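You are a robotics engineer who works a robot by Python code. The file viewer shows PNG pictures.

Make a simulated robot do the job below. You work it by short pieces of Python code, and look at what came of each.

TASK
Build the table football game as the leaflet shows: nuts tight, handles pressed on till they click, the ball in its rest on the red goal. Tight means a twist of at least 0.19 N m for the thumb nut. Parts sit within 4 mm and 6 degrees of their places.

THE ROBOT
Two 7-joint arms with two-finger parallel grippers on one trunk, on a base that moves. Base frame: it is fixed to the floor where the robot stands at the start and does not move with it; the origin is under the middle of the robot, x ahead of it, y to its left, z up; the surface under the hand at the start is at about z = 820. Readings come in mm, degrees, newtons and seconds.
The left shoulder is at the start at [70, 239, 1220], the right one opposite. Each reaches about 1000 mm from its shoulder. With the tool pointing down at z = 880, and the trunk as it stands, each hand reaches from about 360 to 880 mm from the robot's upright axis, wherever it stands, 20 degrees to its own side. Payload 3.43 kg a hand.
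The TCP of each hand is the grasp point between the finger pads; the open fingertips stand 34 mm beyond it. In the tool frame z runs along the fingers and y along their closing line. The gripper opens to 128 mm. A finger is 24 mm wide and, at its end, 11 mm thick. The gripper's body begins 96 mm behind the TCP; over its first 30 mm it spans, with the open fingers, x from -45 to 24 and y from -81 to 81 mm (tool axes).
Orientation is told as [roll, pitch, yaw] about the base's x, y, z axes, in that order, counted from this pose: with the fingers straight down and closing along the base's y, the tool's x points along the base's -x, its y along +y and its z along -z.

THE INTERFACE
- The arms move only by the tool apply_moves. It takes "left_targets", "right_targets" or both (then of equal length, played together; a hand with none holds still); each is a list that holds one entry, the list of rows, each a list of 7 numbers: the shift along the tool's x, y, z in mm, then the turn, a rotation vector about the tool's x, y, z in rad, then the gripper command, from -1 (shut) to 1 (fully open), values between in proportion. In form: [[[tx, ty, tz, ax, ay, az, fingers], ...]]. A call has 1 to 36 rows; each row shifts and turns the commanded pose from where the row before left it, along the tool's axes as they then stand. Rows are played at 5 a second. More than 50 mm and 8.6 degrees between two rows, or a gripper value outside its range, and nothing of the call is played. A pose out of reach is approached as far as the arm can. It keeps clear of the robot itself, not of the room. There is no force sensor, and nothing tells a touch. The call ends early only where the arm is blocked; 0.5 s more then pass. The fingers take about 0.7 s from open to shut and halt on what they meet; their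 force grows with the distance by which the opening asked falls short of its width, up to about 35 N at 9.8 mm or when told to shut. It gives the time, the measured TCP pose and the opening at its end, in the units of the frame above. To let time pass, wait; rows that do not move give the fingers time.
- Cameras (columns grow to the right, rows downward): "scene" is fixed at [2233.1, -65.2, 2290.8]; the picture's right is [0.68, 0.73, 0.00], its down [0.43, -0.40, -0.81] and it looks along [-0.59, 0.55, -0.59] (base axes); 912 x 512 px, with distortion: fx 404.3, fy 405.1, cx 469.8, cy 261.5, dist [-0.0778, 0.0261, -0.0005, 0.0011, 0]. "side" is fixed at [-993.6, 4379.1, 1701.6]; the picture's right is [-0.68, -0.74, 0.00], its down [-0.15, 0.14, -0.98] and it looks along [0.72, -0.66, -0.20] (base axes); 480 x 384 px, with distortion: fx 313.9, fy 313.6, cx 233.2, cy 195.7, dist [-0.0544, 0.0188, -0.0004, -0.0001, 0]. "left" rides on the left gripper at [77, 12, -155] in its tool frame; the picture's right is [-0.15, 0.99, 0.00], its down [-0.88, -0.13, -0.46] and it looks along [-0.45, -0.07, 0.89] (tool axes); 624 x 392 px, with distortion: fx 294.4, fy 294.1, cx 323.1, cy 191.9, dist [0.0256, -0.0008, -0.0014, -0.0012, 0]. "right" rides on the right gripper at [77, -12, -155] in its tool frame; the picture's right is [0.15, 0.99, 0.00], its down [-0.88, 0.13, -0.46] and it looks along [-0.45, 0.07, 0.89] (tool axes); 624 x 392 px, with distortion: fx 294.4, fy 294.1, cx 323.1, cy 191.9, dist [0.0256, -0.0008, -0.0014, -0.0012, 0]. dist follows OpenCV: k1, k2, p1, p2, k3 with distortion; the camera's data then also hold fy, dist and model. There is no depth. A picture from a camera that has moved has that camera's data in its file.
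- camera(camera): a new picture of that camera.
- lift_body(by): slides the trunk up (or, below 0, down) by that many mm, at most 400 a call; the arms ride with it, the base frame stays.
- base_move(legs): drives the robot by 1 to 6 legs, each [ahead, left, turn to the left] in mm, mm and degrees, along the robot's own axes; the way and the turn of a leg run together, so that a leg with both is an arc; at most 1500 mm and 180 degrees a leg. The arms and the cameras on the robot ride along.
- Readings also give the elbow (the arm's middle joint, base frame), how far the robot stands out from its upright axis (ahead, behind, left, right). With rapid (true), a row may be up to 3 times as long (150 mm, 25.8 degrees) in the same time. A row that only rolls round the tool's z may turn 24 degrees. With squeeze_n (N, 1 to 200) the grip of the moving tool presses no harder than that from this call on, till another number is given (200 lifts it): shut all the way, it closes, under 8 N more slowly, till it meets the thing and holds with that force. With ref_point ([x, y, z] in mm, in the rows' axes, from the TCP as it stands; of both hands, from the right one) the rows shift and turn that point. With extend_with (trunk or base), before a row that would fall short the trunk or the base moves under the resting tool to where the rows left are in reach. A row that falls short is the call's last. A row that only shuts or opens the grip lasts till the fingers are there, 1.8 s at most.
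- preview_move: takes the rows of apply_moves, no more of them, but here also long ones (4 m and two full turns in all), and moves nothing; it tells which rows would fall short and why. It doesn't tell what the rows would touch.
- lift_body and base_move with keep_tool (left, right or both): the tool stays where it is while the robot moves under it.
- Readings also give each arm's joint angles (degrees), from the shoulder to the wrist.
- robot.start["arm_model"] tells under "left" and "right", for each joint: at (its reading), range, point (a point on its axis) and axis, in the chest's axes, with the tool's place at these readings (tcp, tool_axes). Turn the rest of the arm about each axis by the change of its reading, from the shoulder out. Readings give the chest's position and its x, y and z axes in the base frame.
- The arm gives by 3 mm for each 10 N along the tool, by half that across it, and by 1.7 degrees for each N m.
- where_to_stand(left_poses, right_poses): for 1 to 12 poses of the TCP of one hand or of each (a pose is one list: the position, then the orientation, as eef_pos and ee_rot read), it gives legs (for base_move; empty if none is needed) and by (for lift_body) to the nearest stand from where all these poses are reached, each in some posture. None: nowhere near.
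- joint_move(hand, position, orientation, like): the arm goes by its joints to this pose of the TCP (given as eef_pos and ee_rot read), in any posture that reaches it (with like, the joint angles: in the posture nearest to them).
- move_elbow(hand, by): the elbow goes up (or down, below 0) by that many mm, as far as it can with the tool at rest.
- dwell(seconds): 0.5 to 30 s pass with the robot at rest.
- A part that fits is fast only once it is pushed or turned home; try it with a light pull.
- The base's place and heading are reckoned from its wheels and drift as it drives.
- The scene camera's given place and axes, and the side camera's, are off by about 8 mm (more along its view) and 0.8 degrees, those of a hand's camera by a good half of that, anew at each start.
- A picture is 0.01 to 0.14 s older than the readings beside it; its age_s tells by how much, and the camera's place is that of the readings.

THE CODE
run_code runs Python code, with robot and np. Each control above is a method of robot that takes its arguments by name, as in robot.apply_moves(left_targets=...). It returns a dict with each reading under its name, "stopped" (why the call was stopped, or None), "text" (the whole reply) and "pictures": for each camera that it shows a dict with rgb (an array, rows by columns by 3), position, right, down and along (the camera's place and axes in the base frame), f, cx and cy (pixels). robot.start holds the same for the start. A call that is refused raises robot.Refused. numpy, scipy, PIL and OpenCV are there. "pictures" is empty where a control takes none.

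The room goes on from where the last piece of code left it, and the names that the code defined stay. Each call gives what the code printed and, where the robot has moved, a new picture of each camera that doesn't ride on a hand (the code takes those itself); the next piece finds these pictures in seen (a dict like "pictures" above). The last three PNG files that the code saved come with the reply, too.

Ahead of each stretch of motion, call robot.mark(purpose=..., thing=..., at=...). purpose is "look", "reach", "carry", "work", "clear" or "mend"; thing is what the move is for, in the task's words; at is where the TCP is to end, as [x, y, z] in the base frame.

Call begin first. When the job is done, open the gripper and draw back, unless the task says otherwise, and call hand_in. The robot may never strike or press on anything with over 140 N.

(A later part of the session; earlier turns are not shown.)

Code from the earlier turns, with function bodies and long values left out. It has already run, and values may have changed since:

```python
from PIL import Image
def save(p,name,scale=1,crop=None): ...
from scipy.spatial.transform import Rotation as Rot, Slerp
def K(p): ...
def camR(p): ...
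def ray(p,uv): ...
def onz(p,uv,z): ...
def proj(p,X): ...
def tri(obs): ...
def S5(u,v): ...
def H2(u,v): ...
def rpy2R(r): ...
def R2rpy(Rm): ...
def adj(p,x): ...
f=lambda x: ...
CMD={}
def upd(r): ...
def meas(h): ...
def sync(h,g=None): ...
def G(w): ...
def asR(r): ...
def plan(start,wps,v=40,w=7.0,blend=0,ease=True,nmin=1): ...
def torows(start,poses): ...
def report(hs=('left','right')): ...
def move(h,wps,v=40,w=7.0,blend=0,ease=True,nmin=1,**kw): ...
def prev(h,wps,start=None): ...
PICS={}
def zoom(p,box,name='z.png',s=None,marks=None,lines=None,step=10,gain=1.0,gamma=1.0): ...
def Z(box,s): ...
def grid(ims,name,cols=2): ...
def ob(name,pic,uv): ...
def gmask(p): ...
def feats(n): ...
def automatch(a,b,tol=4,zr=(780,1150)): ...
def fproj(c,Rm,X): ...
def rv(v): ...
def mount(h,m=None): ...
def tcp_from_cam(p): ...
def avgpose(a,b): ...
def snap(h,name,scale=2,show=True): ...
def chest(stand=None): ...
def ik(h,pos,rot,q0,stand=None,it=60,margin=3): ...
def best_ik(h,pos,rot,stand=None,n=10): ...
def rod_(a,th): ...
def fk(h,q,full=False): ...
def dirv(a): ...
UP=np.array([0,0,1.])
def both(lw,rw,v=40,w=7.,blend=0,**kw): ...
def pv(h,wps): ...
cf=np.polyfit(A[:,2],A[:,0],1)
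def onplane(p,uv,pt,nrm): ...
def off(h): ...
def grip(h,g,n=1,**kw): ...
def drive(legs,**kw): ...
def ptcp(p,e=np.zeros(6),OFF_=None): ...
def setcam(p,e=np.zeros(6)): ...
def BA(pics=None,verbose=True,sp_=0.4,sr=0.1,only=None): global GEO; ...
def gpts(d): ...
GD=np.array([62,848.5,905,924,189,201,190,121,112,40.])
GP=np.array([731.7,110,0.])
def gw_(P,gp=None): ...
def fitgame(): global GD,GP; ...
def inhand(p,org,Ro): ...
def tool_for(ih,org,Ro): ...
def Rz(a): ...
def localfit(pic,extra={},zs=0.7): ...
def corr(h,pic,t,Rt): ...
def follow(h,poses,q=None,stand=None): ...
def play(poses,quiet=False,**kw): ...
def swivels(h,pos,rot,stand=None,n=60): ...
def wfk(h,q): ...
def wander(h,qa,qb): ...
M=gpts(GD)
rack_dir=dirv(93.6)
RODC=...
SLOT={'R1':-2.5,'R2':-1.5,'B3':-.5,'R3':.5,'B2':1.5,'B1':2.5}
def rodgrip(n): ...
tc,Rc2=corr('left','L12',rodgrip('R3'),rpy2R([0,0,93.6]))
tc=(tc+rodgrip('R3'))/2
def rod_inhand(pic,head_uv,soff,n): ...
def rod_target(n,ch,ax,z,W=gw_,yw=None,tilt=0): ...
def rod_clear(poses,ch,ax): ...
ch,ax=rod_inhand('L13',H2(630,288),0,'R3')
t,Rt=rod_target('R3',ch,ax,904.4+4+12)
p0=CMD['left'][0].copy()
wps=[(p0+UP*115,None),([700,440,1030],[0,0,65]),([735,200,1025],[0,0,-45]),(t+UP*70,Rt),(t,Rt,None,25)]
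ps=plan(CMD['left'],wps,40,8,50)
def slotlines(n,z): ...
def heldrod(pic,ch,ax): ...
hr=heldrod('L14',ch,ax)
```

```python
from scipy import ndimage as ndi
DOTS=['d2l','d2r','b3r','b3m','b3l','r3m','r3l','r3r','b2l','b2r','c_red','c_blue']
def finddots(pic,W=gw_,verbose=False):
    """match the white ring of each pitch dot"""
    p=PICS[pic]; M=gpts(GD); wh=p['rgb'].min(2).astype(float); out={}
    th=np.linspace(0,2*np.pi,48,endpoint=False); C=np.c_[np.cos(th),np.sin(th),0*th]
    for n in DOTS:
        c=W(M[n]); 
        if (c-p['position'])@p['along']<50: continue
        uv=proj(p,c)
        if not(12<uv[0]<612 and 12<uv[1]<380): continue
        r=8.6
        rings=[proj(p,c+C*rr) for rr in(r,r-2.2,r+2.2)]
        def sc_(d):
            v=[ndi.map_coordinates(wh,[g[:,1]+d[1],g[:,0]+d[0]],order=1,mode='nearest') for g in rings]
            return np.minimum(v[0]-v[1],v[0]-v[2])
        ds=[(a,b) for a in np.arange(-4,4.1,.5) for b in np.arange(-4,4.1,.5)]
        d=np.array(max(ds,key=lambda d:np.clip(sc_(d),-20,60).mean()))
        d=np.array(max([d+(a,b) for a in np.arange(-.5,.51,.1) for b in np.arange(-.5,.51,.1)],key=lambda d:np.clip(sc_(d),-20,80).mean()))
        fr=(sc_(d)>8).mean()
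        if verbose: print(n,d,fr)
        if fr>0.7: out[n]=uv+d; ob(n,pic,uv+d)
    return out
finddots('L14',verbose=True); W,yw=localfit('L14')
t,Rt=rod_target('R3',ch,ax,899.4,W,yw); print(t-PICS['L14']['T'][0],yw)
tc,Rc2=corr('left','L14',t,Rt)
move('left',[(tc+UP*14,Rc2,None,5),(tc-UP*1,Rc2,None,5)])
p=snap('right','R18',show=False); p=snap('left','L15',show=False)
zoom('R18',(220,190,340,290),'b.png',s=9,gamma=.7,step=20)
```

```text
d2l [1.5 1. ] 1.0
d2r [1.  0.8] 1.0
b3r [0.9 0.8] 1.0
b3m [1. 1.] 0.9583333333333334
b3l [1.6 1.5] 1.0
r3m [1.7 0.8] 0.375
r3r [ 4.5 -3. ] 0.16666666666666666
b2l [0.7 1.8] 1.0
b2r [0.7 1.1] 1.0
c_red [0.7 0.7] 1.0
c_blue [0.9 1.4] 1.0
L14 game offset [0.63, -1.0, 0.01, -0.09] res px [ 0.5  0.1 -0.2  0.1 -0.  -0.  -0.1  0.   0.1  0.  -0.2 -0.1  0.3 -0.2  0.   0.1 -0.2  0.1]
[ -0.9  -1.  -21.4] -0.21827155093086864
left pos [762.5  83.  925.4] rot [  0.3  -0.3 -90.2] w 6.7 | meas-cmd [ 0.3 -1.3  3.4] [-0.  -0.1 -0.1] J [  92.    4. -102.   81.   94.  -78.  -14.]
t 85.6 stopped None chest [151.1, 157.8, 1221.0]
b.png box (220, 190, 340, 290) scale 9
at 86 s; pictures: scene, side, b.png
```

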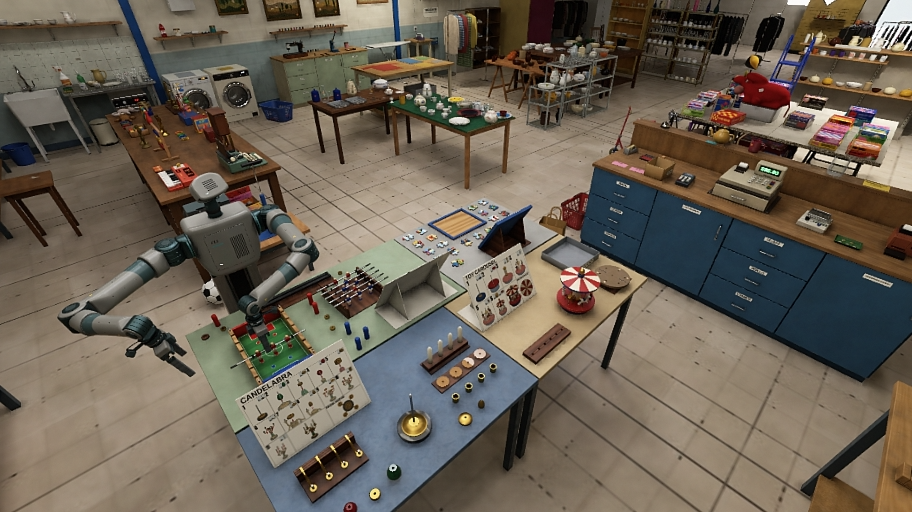

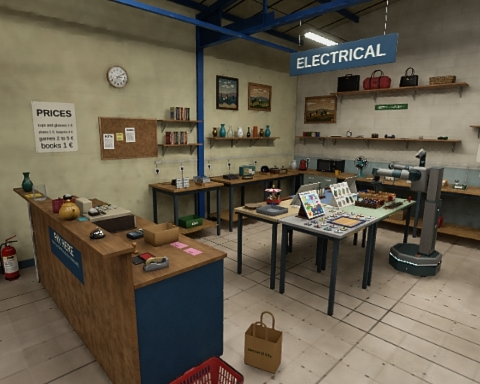

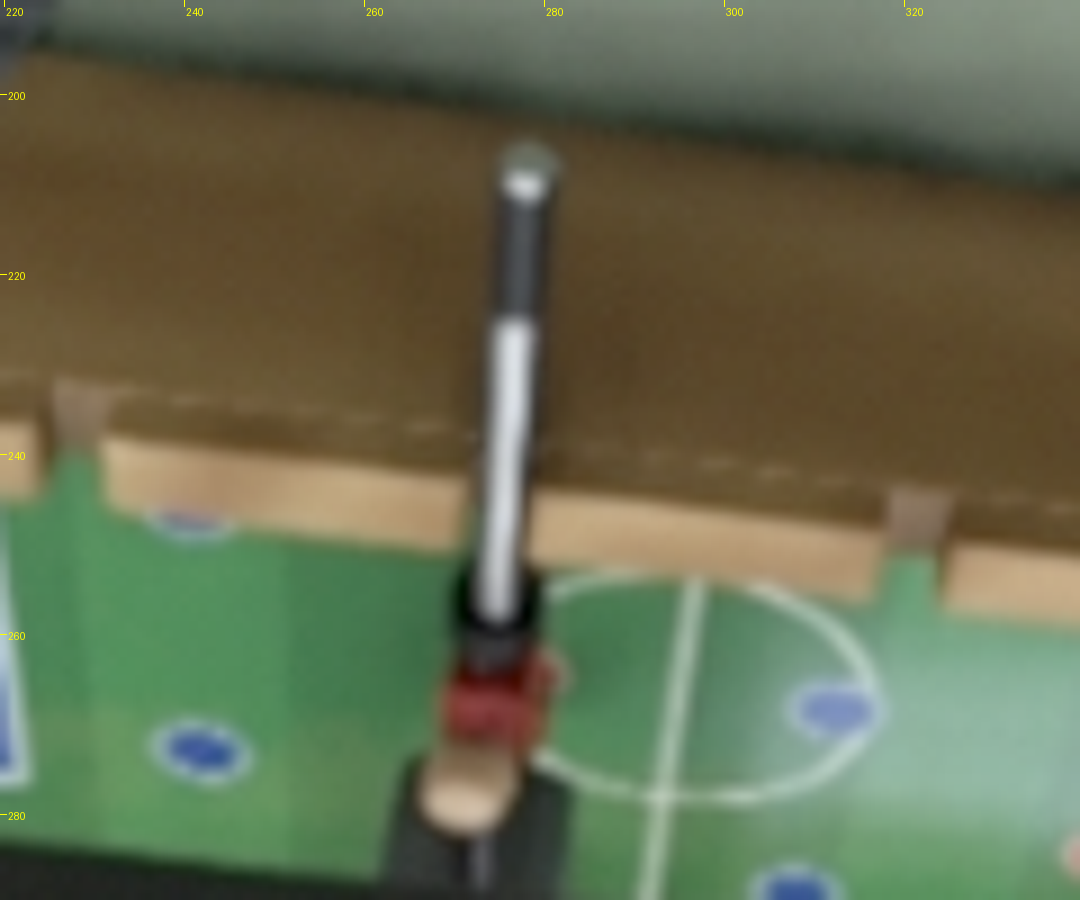

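```python
grid([zoom(n,(270,0,350,170),None,s=5,gamma=.7,step=20) for n in('L13','L14','L15')],'a.png',3)
finddots('L15'); W,yw=localfit('L15',zs=2); print(heldrod('L15',ch,ax))
```

```text
None box (270, 0, 350, 170) scale 5
None box (270, 0, 350, 170) scale 5
None box (270, 0, 350, 170) scale 5
L15 game offset [1.25, -2.09, -0.25, -0.11] res px [ 0.3  0.3 -0.   0.3 -0.3 -0.1 -0.4 -0.2  0.3 -0.  -0.1 -0.3  0.3  0.2 -0.1 -0.1  0.  -0.1]
[[765.  261.6 901.2]
 [763.8 -81.4 901.6]]
at 86 s; pictures: a.png
```

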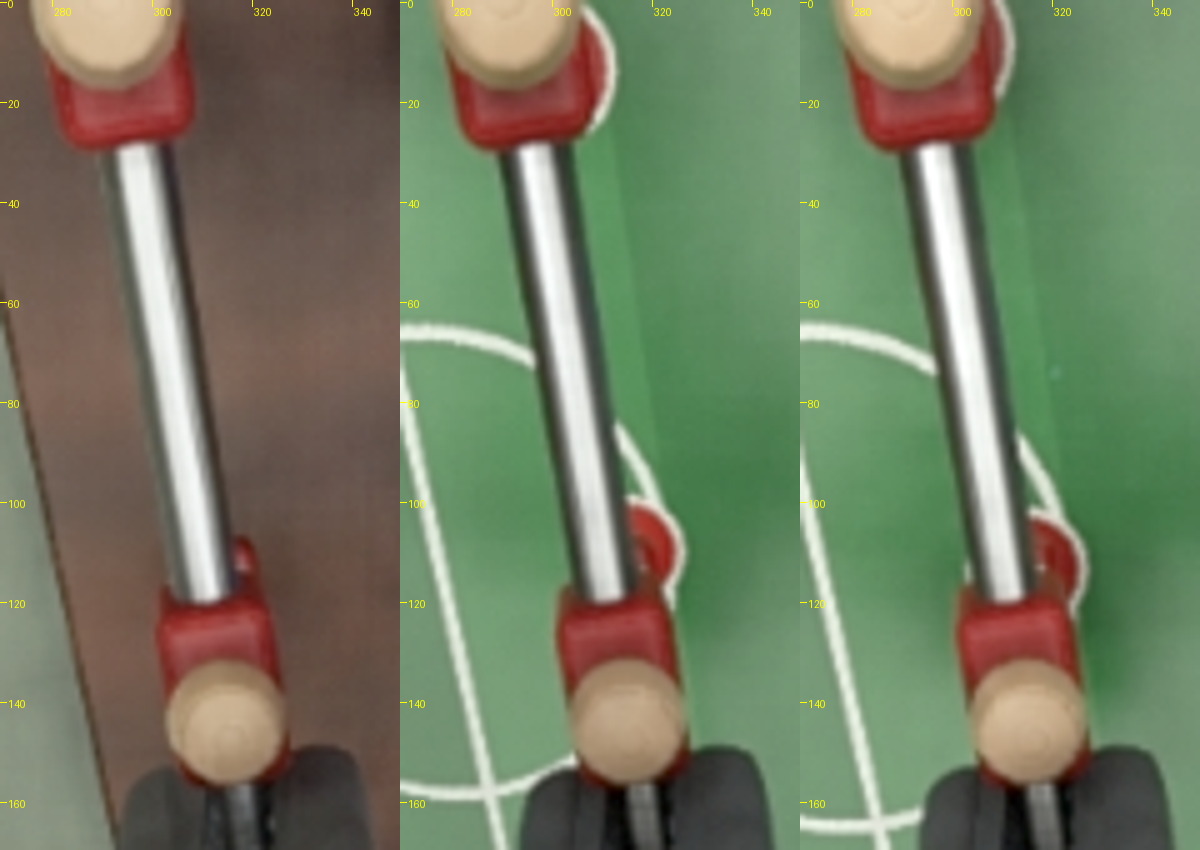

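```python
def release_rod(name,pic):
    t=CMD['left'][0].copy(); robot.mark(purpose='clear',thing=name,at=(t+UP*80).tolist())
    move('left',[(t+UP*1.5,None,G(24),0.8),(t+UP*80,None,None)],v=40,quiet=True); return snap('left',pic,show=False)
def pick_rod(n,name,pic,yaw,via):
    g=rodgrip(n)+[0.5,1.0,0]; robot.mark(purpose='reach',thing=name,at=g.tolist())
    wps=via+[(g+UP*75,[0,0,yaw],G(24)),(g,None,None,28)]
    move('left',wps,w=8,blend=45); grip('left',-1); return snap('left',pic,show=False)
release_rod('red rod with three men','L16'); zoom('L16',(120,0,520,300),'a.png',s=3,gamma=.7,step=20)
g=rodgrip('R2'); pv('left',[([640,380,1020],[0,0,10]),(g+UP*75,[0,0,93.6]),(g,None)])
```

```text
a.png box (120, 0, 520, 300) scale 3
left every row is in reach
at 88 s; pictures: scene, side, a.png
```

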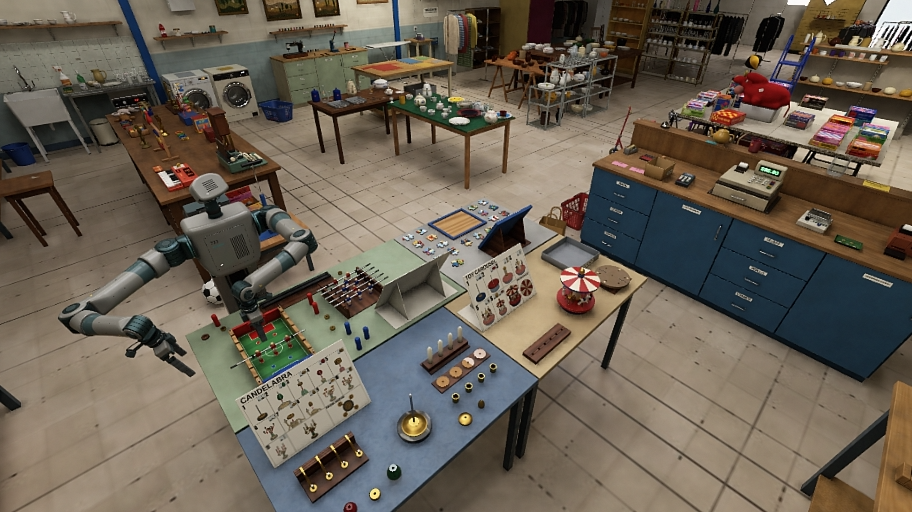

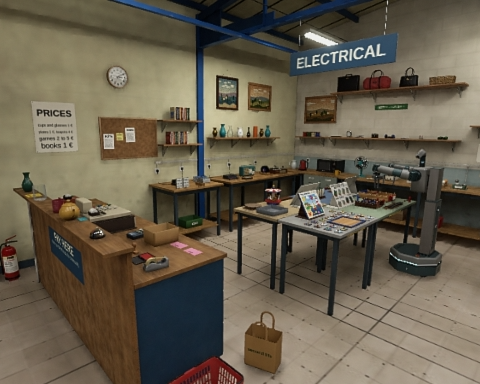

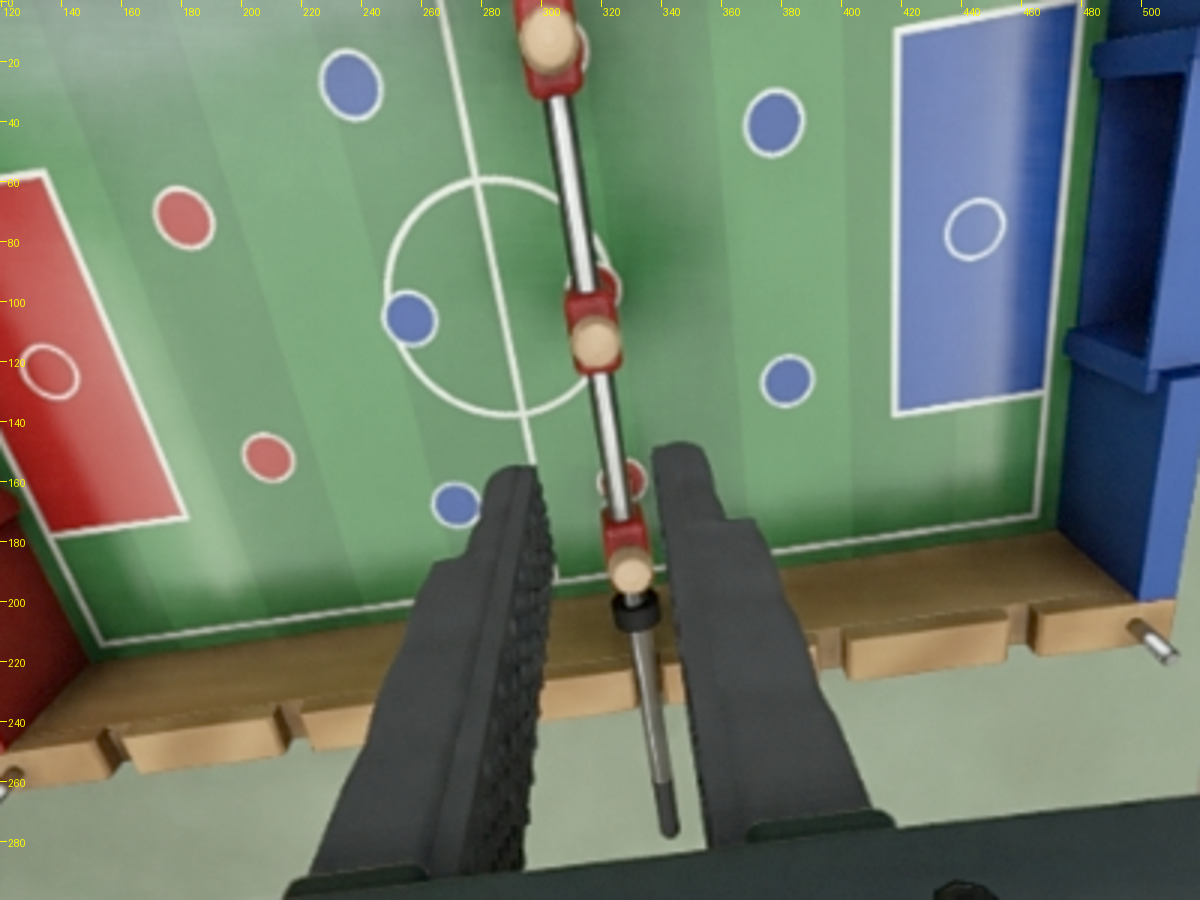

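```python
pick_rod('R2','red rod with two men','L17',93.6,[([640,380,1020],[0,0,10])])
save(PICS['L17'],'a.png',2)
```

```text
left pos [513.4 604.2 905.1] rot [ 0.1  0.  93.5] w 24.2 | meas-cmd [-0.8  0.6 -1.9] [-0.   0.1 -0.1] J [ 102.   87. -117.  135.   80.  -79.  142.]
t 94.3 stopped None chest [148.3, 160.9, 1218.2]
left pos [513.5 604.7 905.2] rot [ 0.1  0.  93.6] w 6.7 | meas-cmd [-0.7  1.1 -1.8] [-0.   0.1  0. ] J [ 102.   88. -117.  134.   80.  -79.  142.]
t 94.8 stopped None chest [148.4, 161.0, 1218.2]
at 95 s; pictures: scene, side, a.png
```

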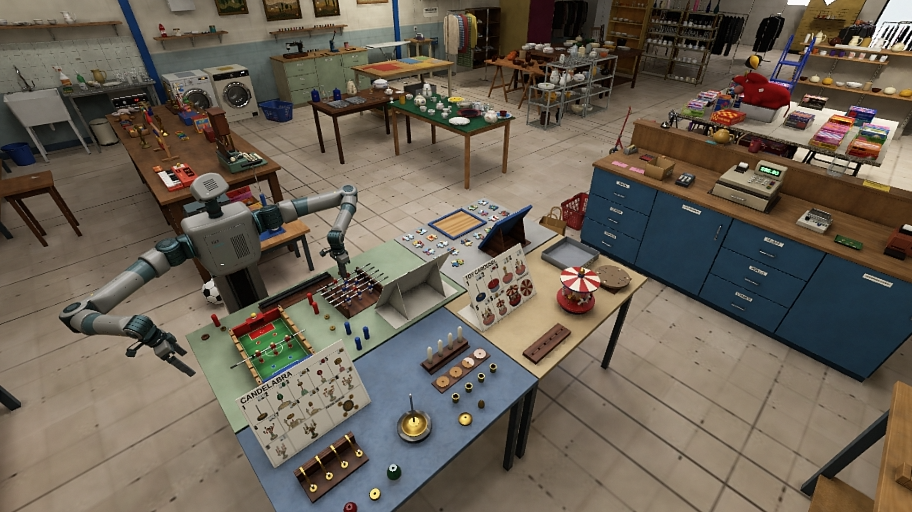

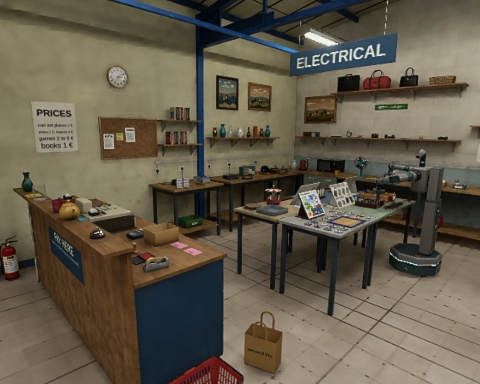

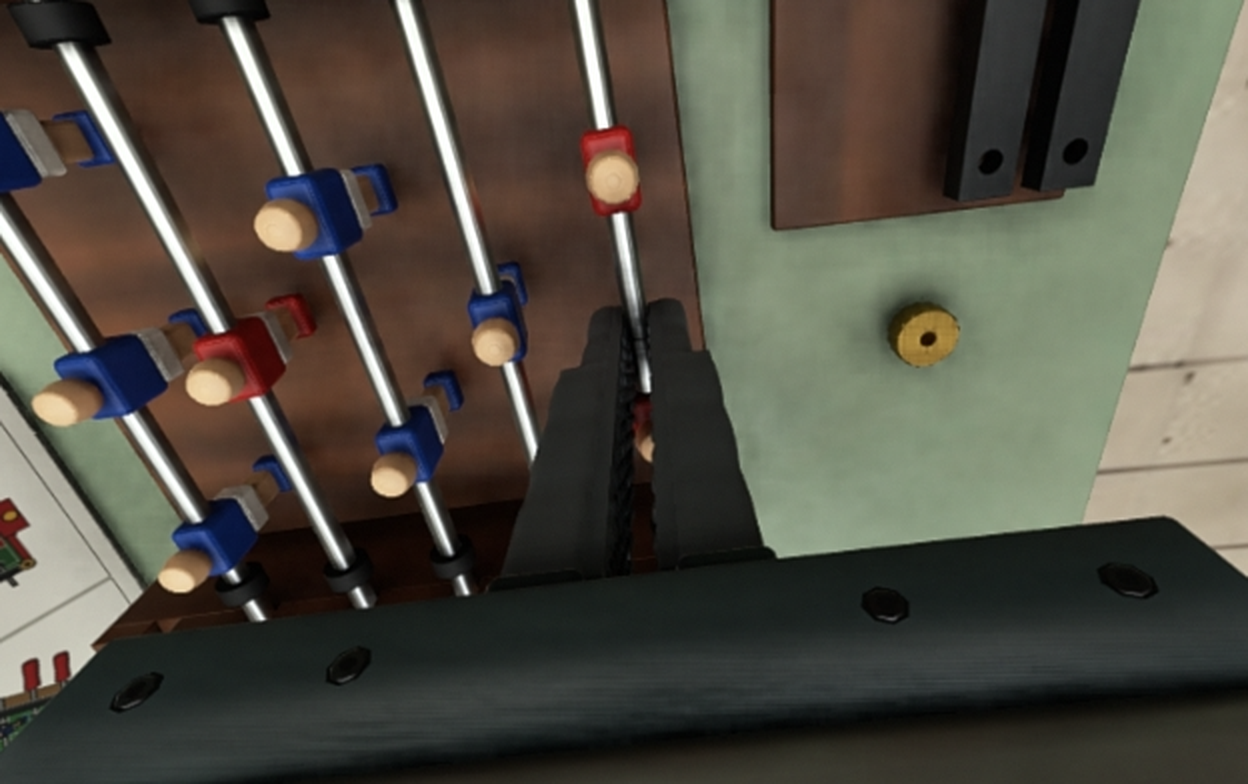

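```python
def carry_rod(n,name,via,pic,tilt=0):
    t,Rt=rod_target(n,ch,ax,904.4+4+10,tilt=tilt); p0=CMD['left'][0].copy()
    wps=[(p0+UP*115,None)]+via+[(t+UP*75,Rt),(t,Rt,None,25)]
    ps=plan(CMD['left'],wps,40,8,50); rod_clear(ps,ch,ax)
    r=robot.preview_move(left_targets=[torows(CMD['left'],ps[:36])])
    assert 'every row' in r['text'],r['text']
    robot.mark(purpose='carry',thing=name,at=(t-UP*17).tolist())
    play({'left':ps}); snap('left',pic,show=False); snap('right',pic+'r',show=False)
    finddots(pic); W,yw=localfit(pic); hr=heldrod(pic,ch,ax)
    t,Rt=rod_target(n,ch,ax,900.8,W,yw,tilt); print('correction',t-PICS[pic]['T'][0],np.degrees(Rot.from_matrix(Rt@PICS[pic]['T'][1].T).as_rotvec()))
    a=zoom(pic,(170,0,470,300),None,s=2,gamma=.7,lines=[hr],step=20)
    b=zoom(pic+'r',(170,180,420,310),None,s=4,gamma=.7,marks=[hr[1] if n[0]=='R' else hr[0]],step=20)
    C=Image.new('RGB',(1600,600)); C.paste(a,(0,0)); C.paste(b,(600,0)); C.save('a.png')
    return corr('left',pic,t,Rt)
def seat_rod(tc,Rc2,pic):
    move('left',[(tc+UP*12,Rc2,None,5),(tc-UP*1,Rc2,None,5)]); snap('left',pic,show=False); snap('right',pic+'r',show=False)
    print('rod ends',heldrod(pic,ch,ax).ravel()); zoom(pic+'r',(170,180,420,310),'b.png',s=5,gamma=.7,step=20)
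ch,ax=rod_inhand('L17',H2(612,177),-40,'R2')
tc,Rc2=carry_rod('R2','red rod with two men',[([600,450,1030],[0,0,55]),([640,230,1025],[0,0,-40])],'L18')
```

```text
R2 centre in hand [14.4  0.  22.8] axis [-1.0, 0.0, -0.0005]
clear: leaflet 154, min x 452, right hand 158
left pos [639.9  94.9 941.8] rot [  0.1   0.1 -89.9] w 6.7 | meas-cmd [ 0.8 -1.3  0.6] [ 0.1 -0.1  0.2] J [  95.    8. -102.  106.   92.  -78.    7.]
t 102.4 stopped None chest [150.5, 159.5, 1214.8]
L18 game offset [0.75, -1.96, -0.17, -0.07] res px [-0.1  0.2 -0.1 -0.1  0.1  0.   0.1  0.1  0.2 -0.2 -0.2 -0. ]
correction [ -1.1  -0.5 -18.6] [-0.1  0.1 -0.3]
None box (170, 0, 470, 300) scale 2
None box (170, 180, 420, 310) scale 4
at 102 s; pictures: scene, side, a.png
```

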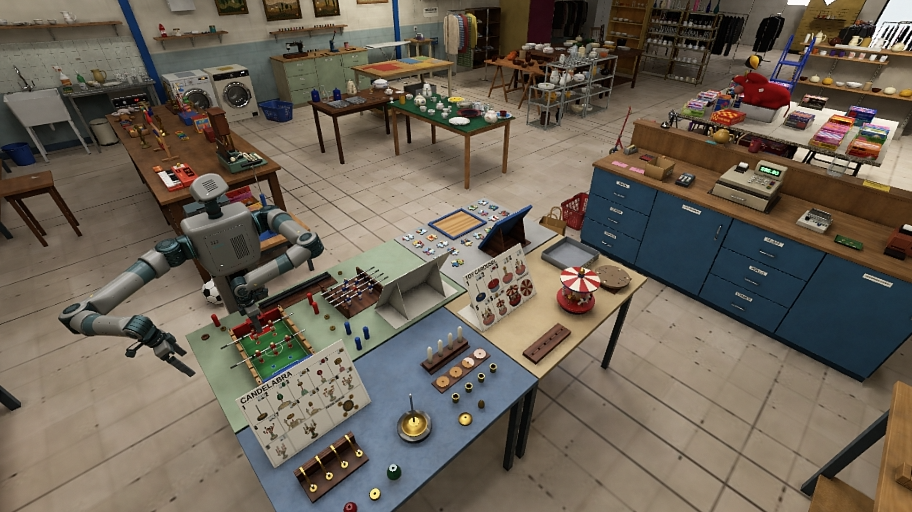

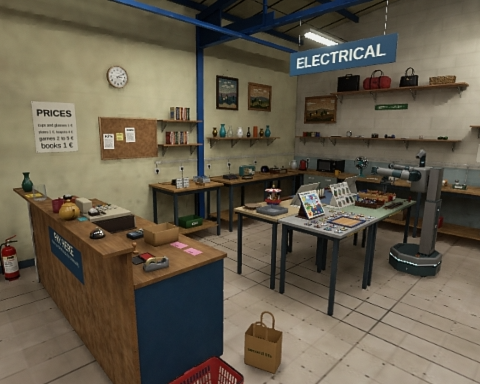

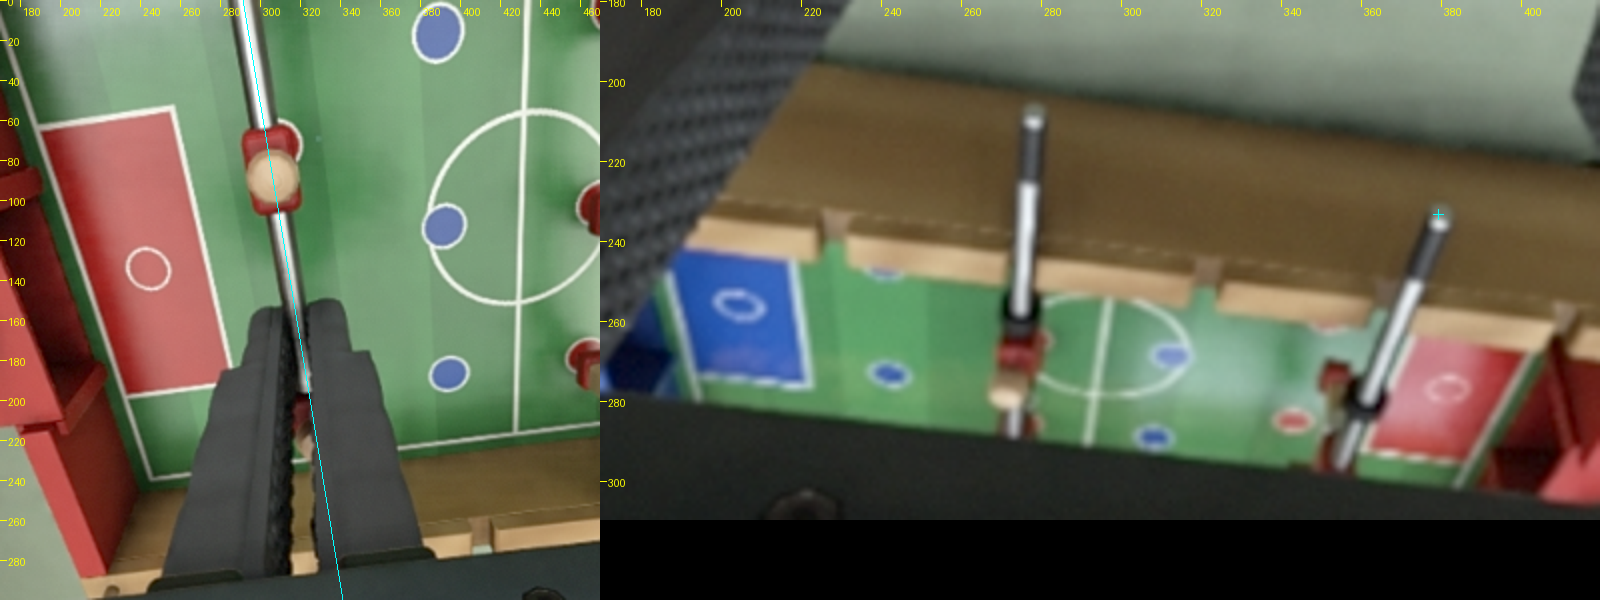

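```python
seat_rod(tc,Rc2,'L19')
```

```text
left pos [639.5  94.6 924. ] rot [  0.2   0.1 -90.1] w 6.9 | meas-cmd [ 1.4 -1.1  2.3] [ 0.1 -0.3  0.4] J [  94.    8. -103.  106.   90.  -78.    8.]
t 103.8 stopped None chest [150.5, 159.6, 1214.9]
rod ends [640.7 262.2 902.5 639.9 -80.8 902.1]
b.png box (170, 180, 420, 310) scale 5
at 104 s; pictures: scene, side, b.png
```

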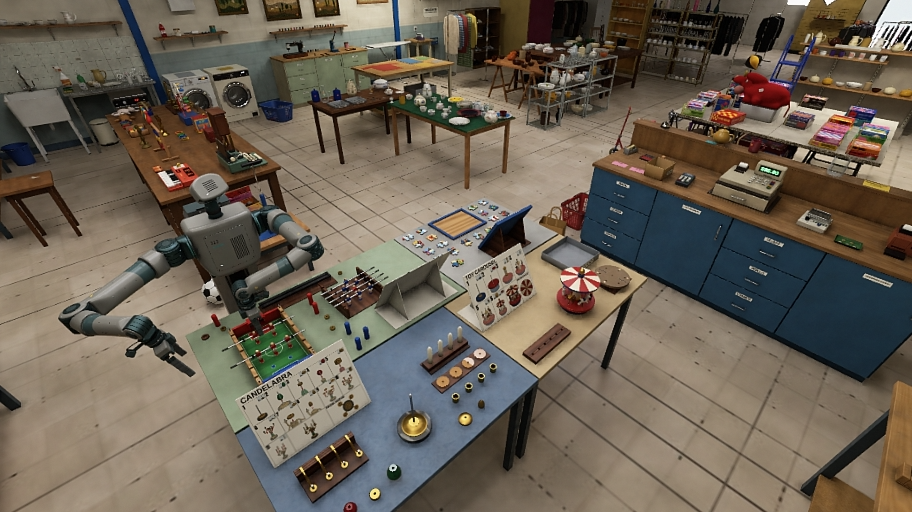

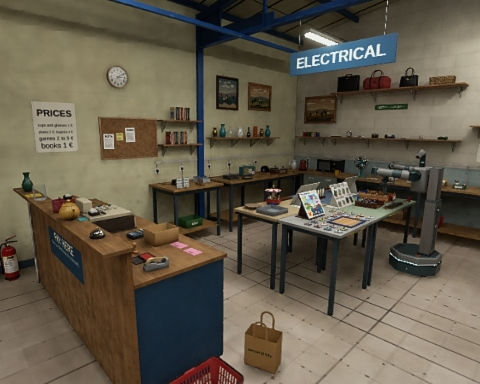

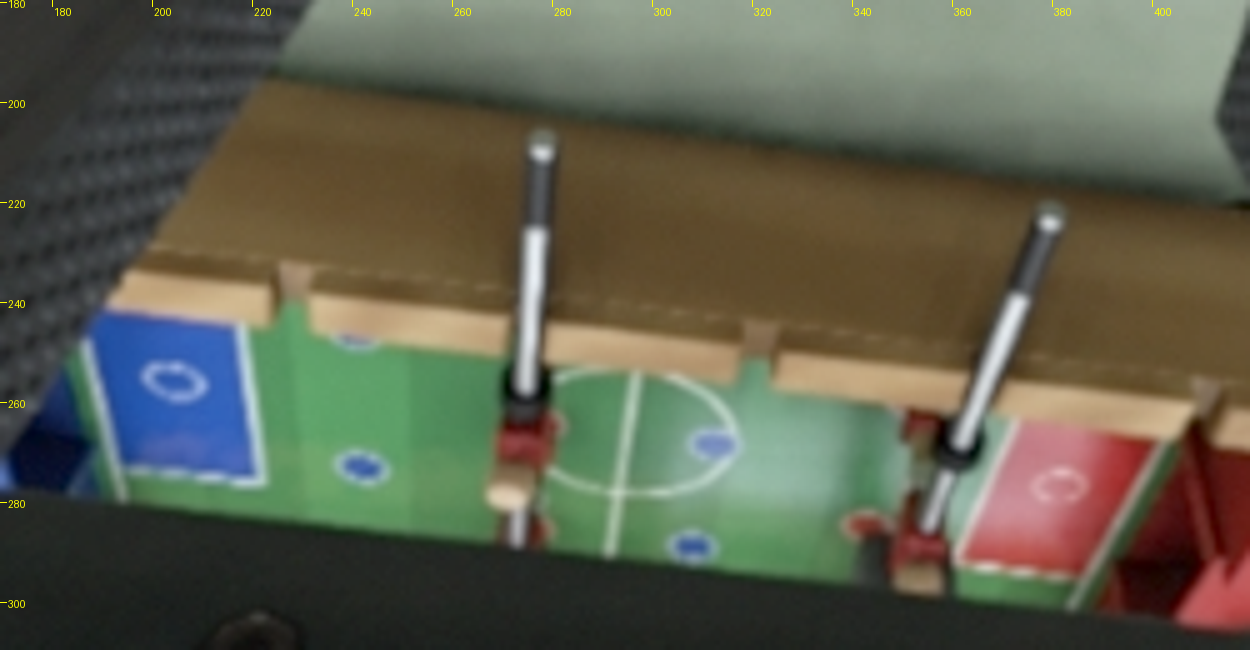

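```python
release_rod('red rod with two men','L20'); zoom('L20',(120,0,520,300),'a.png',s=2,gamma=.7,step=20)
pick_rod('R1','red goalkeeper rod','L21',93.6,[([640,380,1020],[0,0,10])])
zoom('L21',(170,0,470,300),'b.png',s=3,step=20)
```

```text
a.png box (120, 0, 520, 300) scale 2
left pos [636.1 622.  906.7] rot [ 0.3  0.  93.7] w 24.4 | meas-cmd [-3.1 -0.7 -0.3] [-0.   0.3  0.1] J [ 101.   74. -116.  114.   87.  -75.  133.]
t 112.5 stopped None chest [149.9, 160.1, 1217.6]
left pos [636.3 621.8 906.7] rot [ 0.3  0.  93.8] w 6.8 | meas-cmd [-2.9 -0.9 -0.3] [-0.   0.3  0.2] J [ 101.   74. -116.  114.   87.  -75.  133.]
t 113.0 stopped None chest [150.0, 160.2, 1217.6]
b.png box (170, 0, 470, 300) scale 3
at 113 s; pictures: scene, side, a.png, b.png
```

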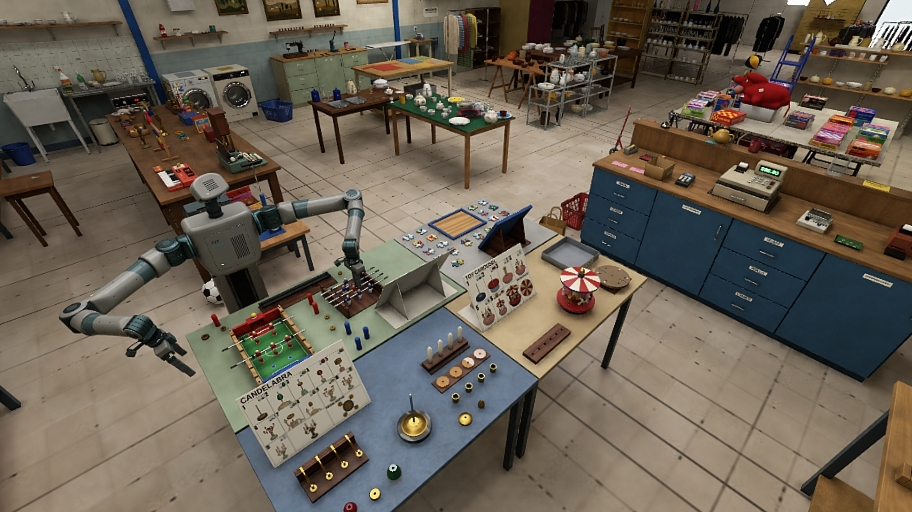

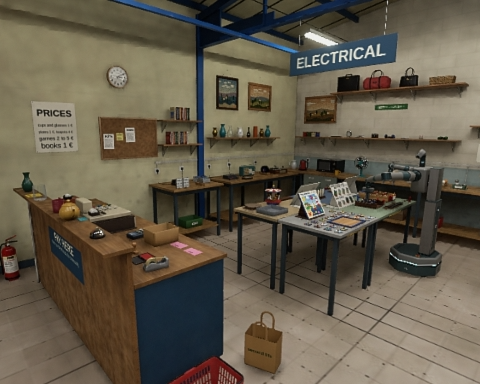

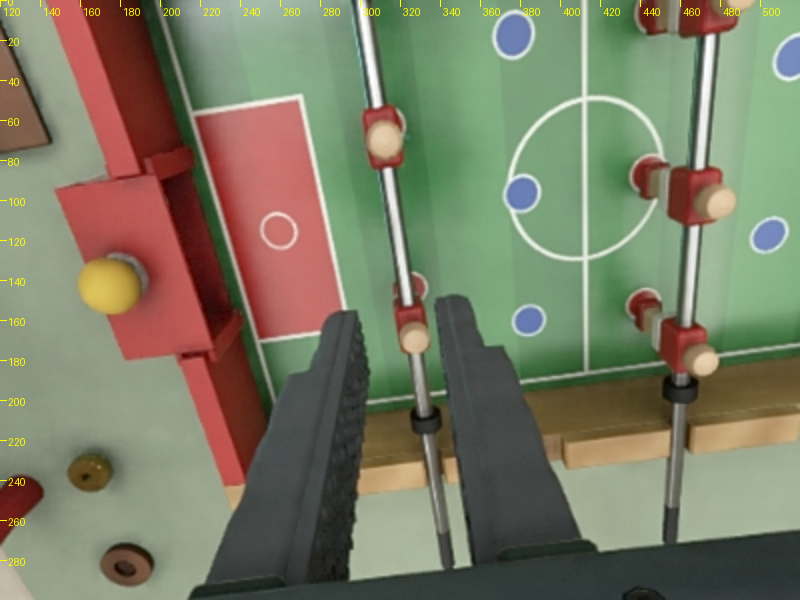

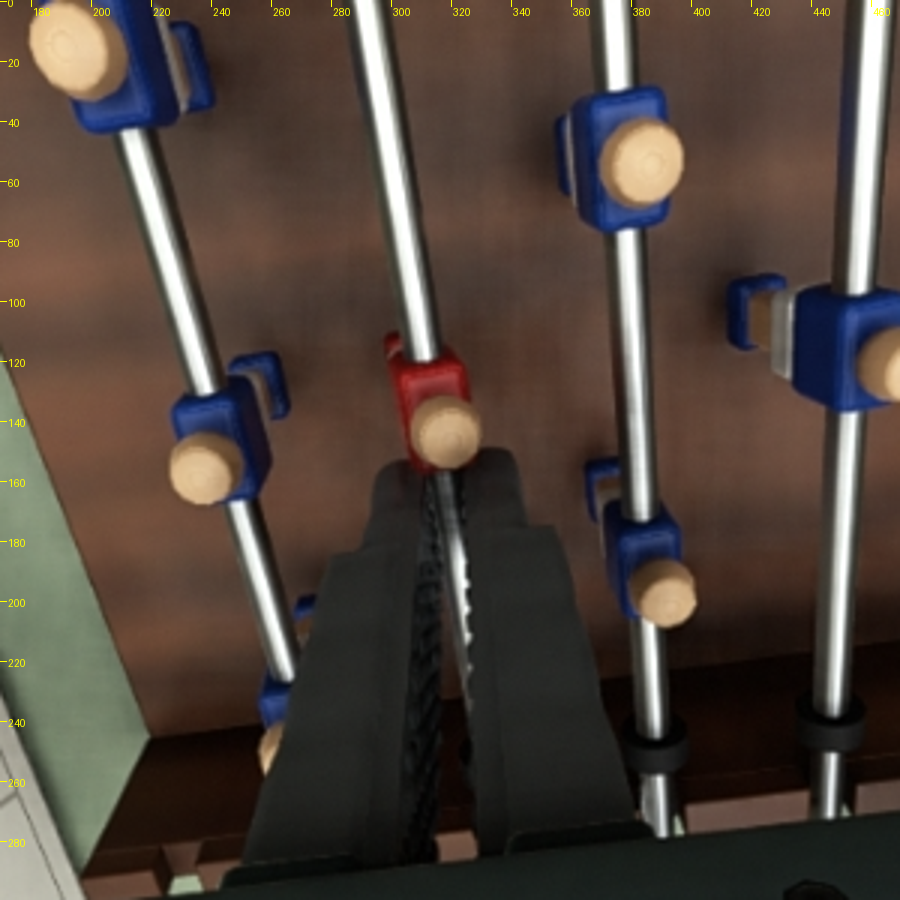

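```python
ch,ax=rod_inhand('L21',Z((170,0),3)(447,434),0,'R1')
tc,Rc2=carry_rod('R1','red goalkeeper rod',[([630,450,1030],[0,0,55]),([595,230,1030],[0,0,-40])],'L22')
```

```text
R1 centre in hand [24.2  0.  24.4] axis [-1.0, 0.0, -0.0008]
clear: leaflet 144, min x 429, right hand 197
left pos [577.3  84.4 943.5] rot [ -0.3  -0.1 -89.7] w 6.8 | meas-cmd [ 0.2 -2.1  0.7] [-0.1  0.3  0.4] J [  95.    6. -101.  114.   90.  -78.   18.]
t 119.9 stopped None chest [151.8, 158.4, 1219.6]
L22 game offset [1.17, -1.85, 0.15, -0.02] res px [ 0.1  0.1 -0.1 -0.2  0.   0.1]
correction [  0.2   0.7 -18.2] [ 0.2 -0.3 -0.5]
None box (170, 0, 470, 300) scale 2
None box (170, 180, 420, 310) scale 4
at 120 s; pictures: scene, side, a.png
```

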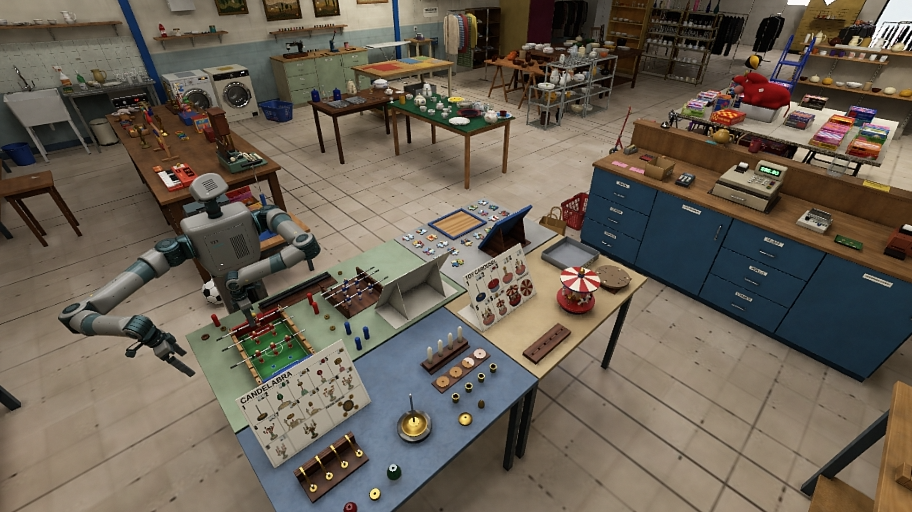

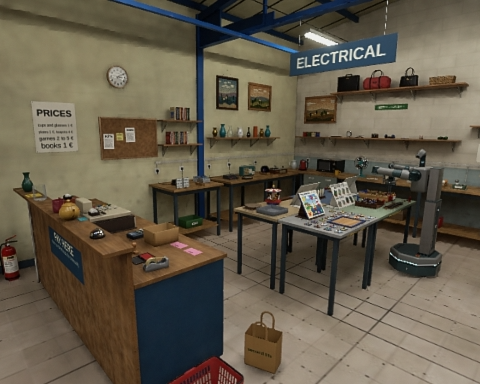

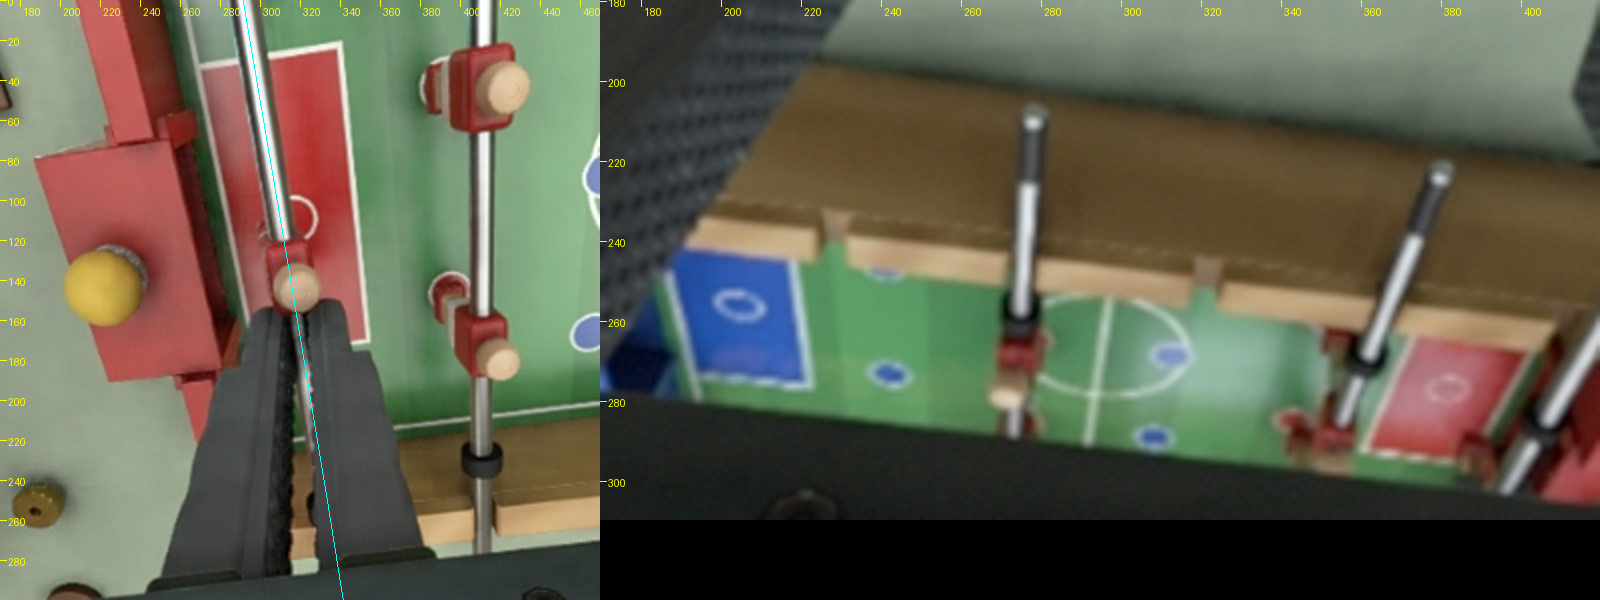

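```python
seat_rod(tc,Rc2,'L23')
```

```text
left pos [577.5  86.  924.5] rot [  0.    0.  -90.3] w 6.8 | meas-cmd [ 0.2 -1.2  0.9] [-0.2  0.3  0.3] J [  93.    5. -103.  114.   88.  -78.   18.]
t 121.5 stopped None chest [151.5, 158.3, 1219.6]
rod ends [579.3 263.2 901.  577.9 -79.8 901.2]
b.png box (170, 180, 420, 310) scale 5
at 122 s; pictures: scene, side, b.png
```

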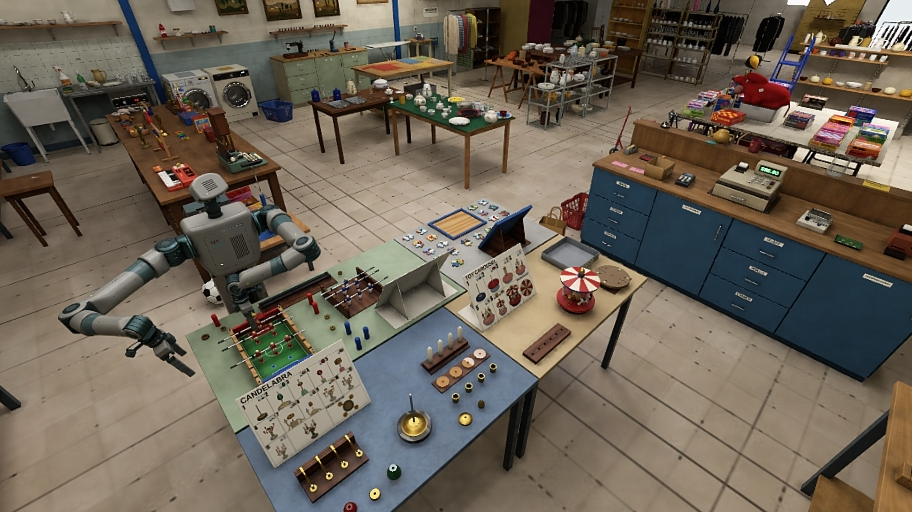

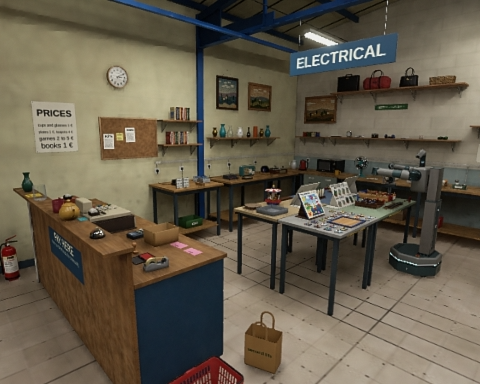

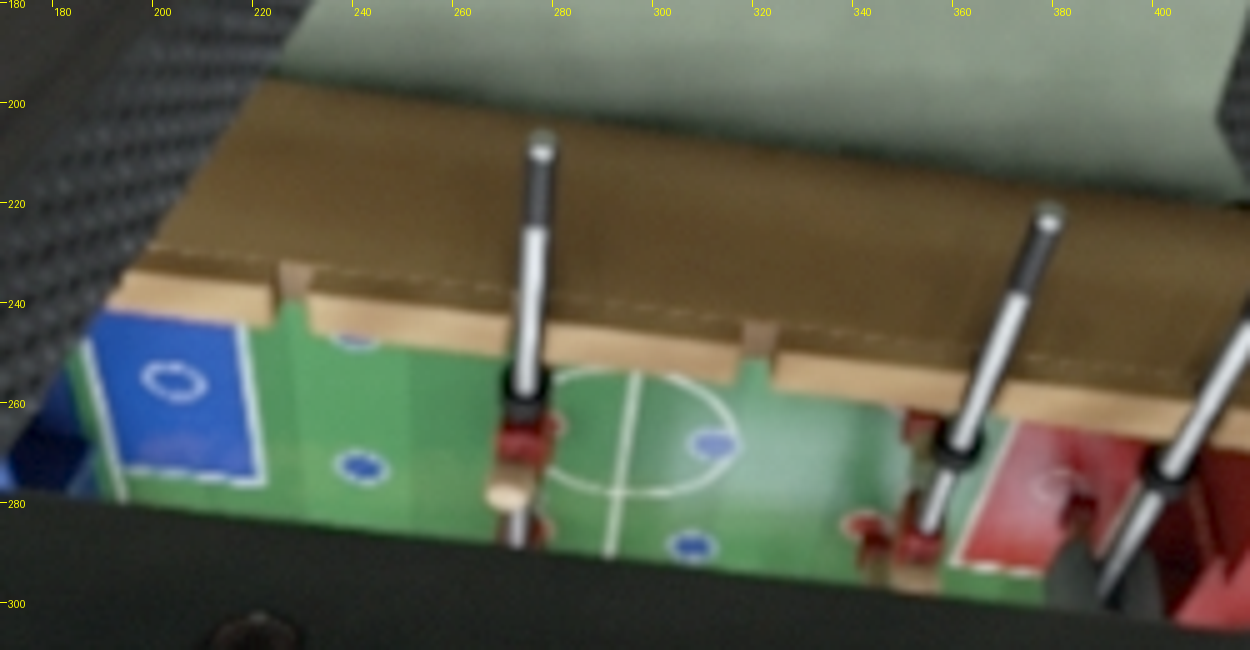

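```python
release_rod('red goalkeeper rod','L24'); zoom('L24',(120,0,520,300),'a.png',s=3,gamma=.7,step=20)
def hover_rod(n,name,pic,yaw=-86.4,tilt=0):
    g=rodgrip(n); robot.mark(purpose='reach',thing=name,at=g.tolist())
    Rt=rpy2R([0,0,yaw]); 
    if tilt: Rt=rod_(rack_dir,np.radians(tilt))@Rt; g=g-UP*24-Rt[:,2]*24
    move('left',[(g+[0,-60,115],Rt,G(24)),(g+UP*45,None,None,28)],w=8,blend=60); snap('left',pic,show=False)
    zoom(pic,(120,0,520,300),'b.png',s=3,step=20,lines=[[RODC[k]+rack_dir*s for s in(-154,189)] for k in RODC if k[0]=='B'],marks=[RODC[n]+UP*17.3])
    return g,Rt
g,Rt=hover_rod('B3','blue rod with three men','L25')
```

```text
a.png box (120, 0, 520, 300) scale 3
left pos [680.6 624.8 951. ] rot [ -0.1   0.3 -86.1] w 24.3 | meas-cmd [-0.2 -0.4 -1. ] [0.3 0.1 0.3] J [  98.   70. -105.  107.   90.  -82.  -50.]
t 128.9 stopped None chest [149.3, 161.9, 1217.5]
b.png box (120, 0, 520, 300) scale 3
at 129 s; pictures: scene, side, a.png, b.png
```

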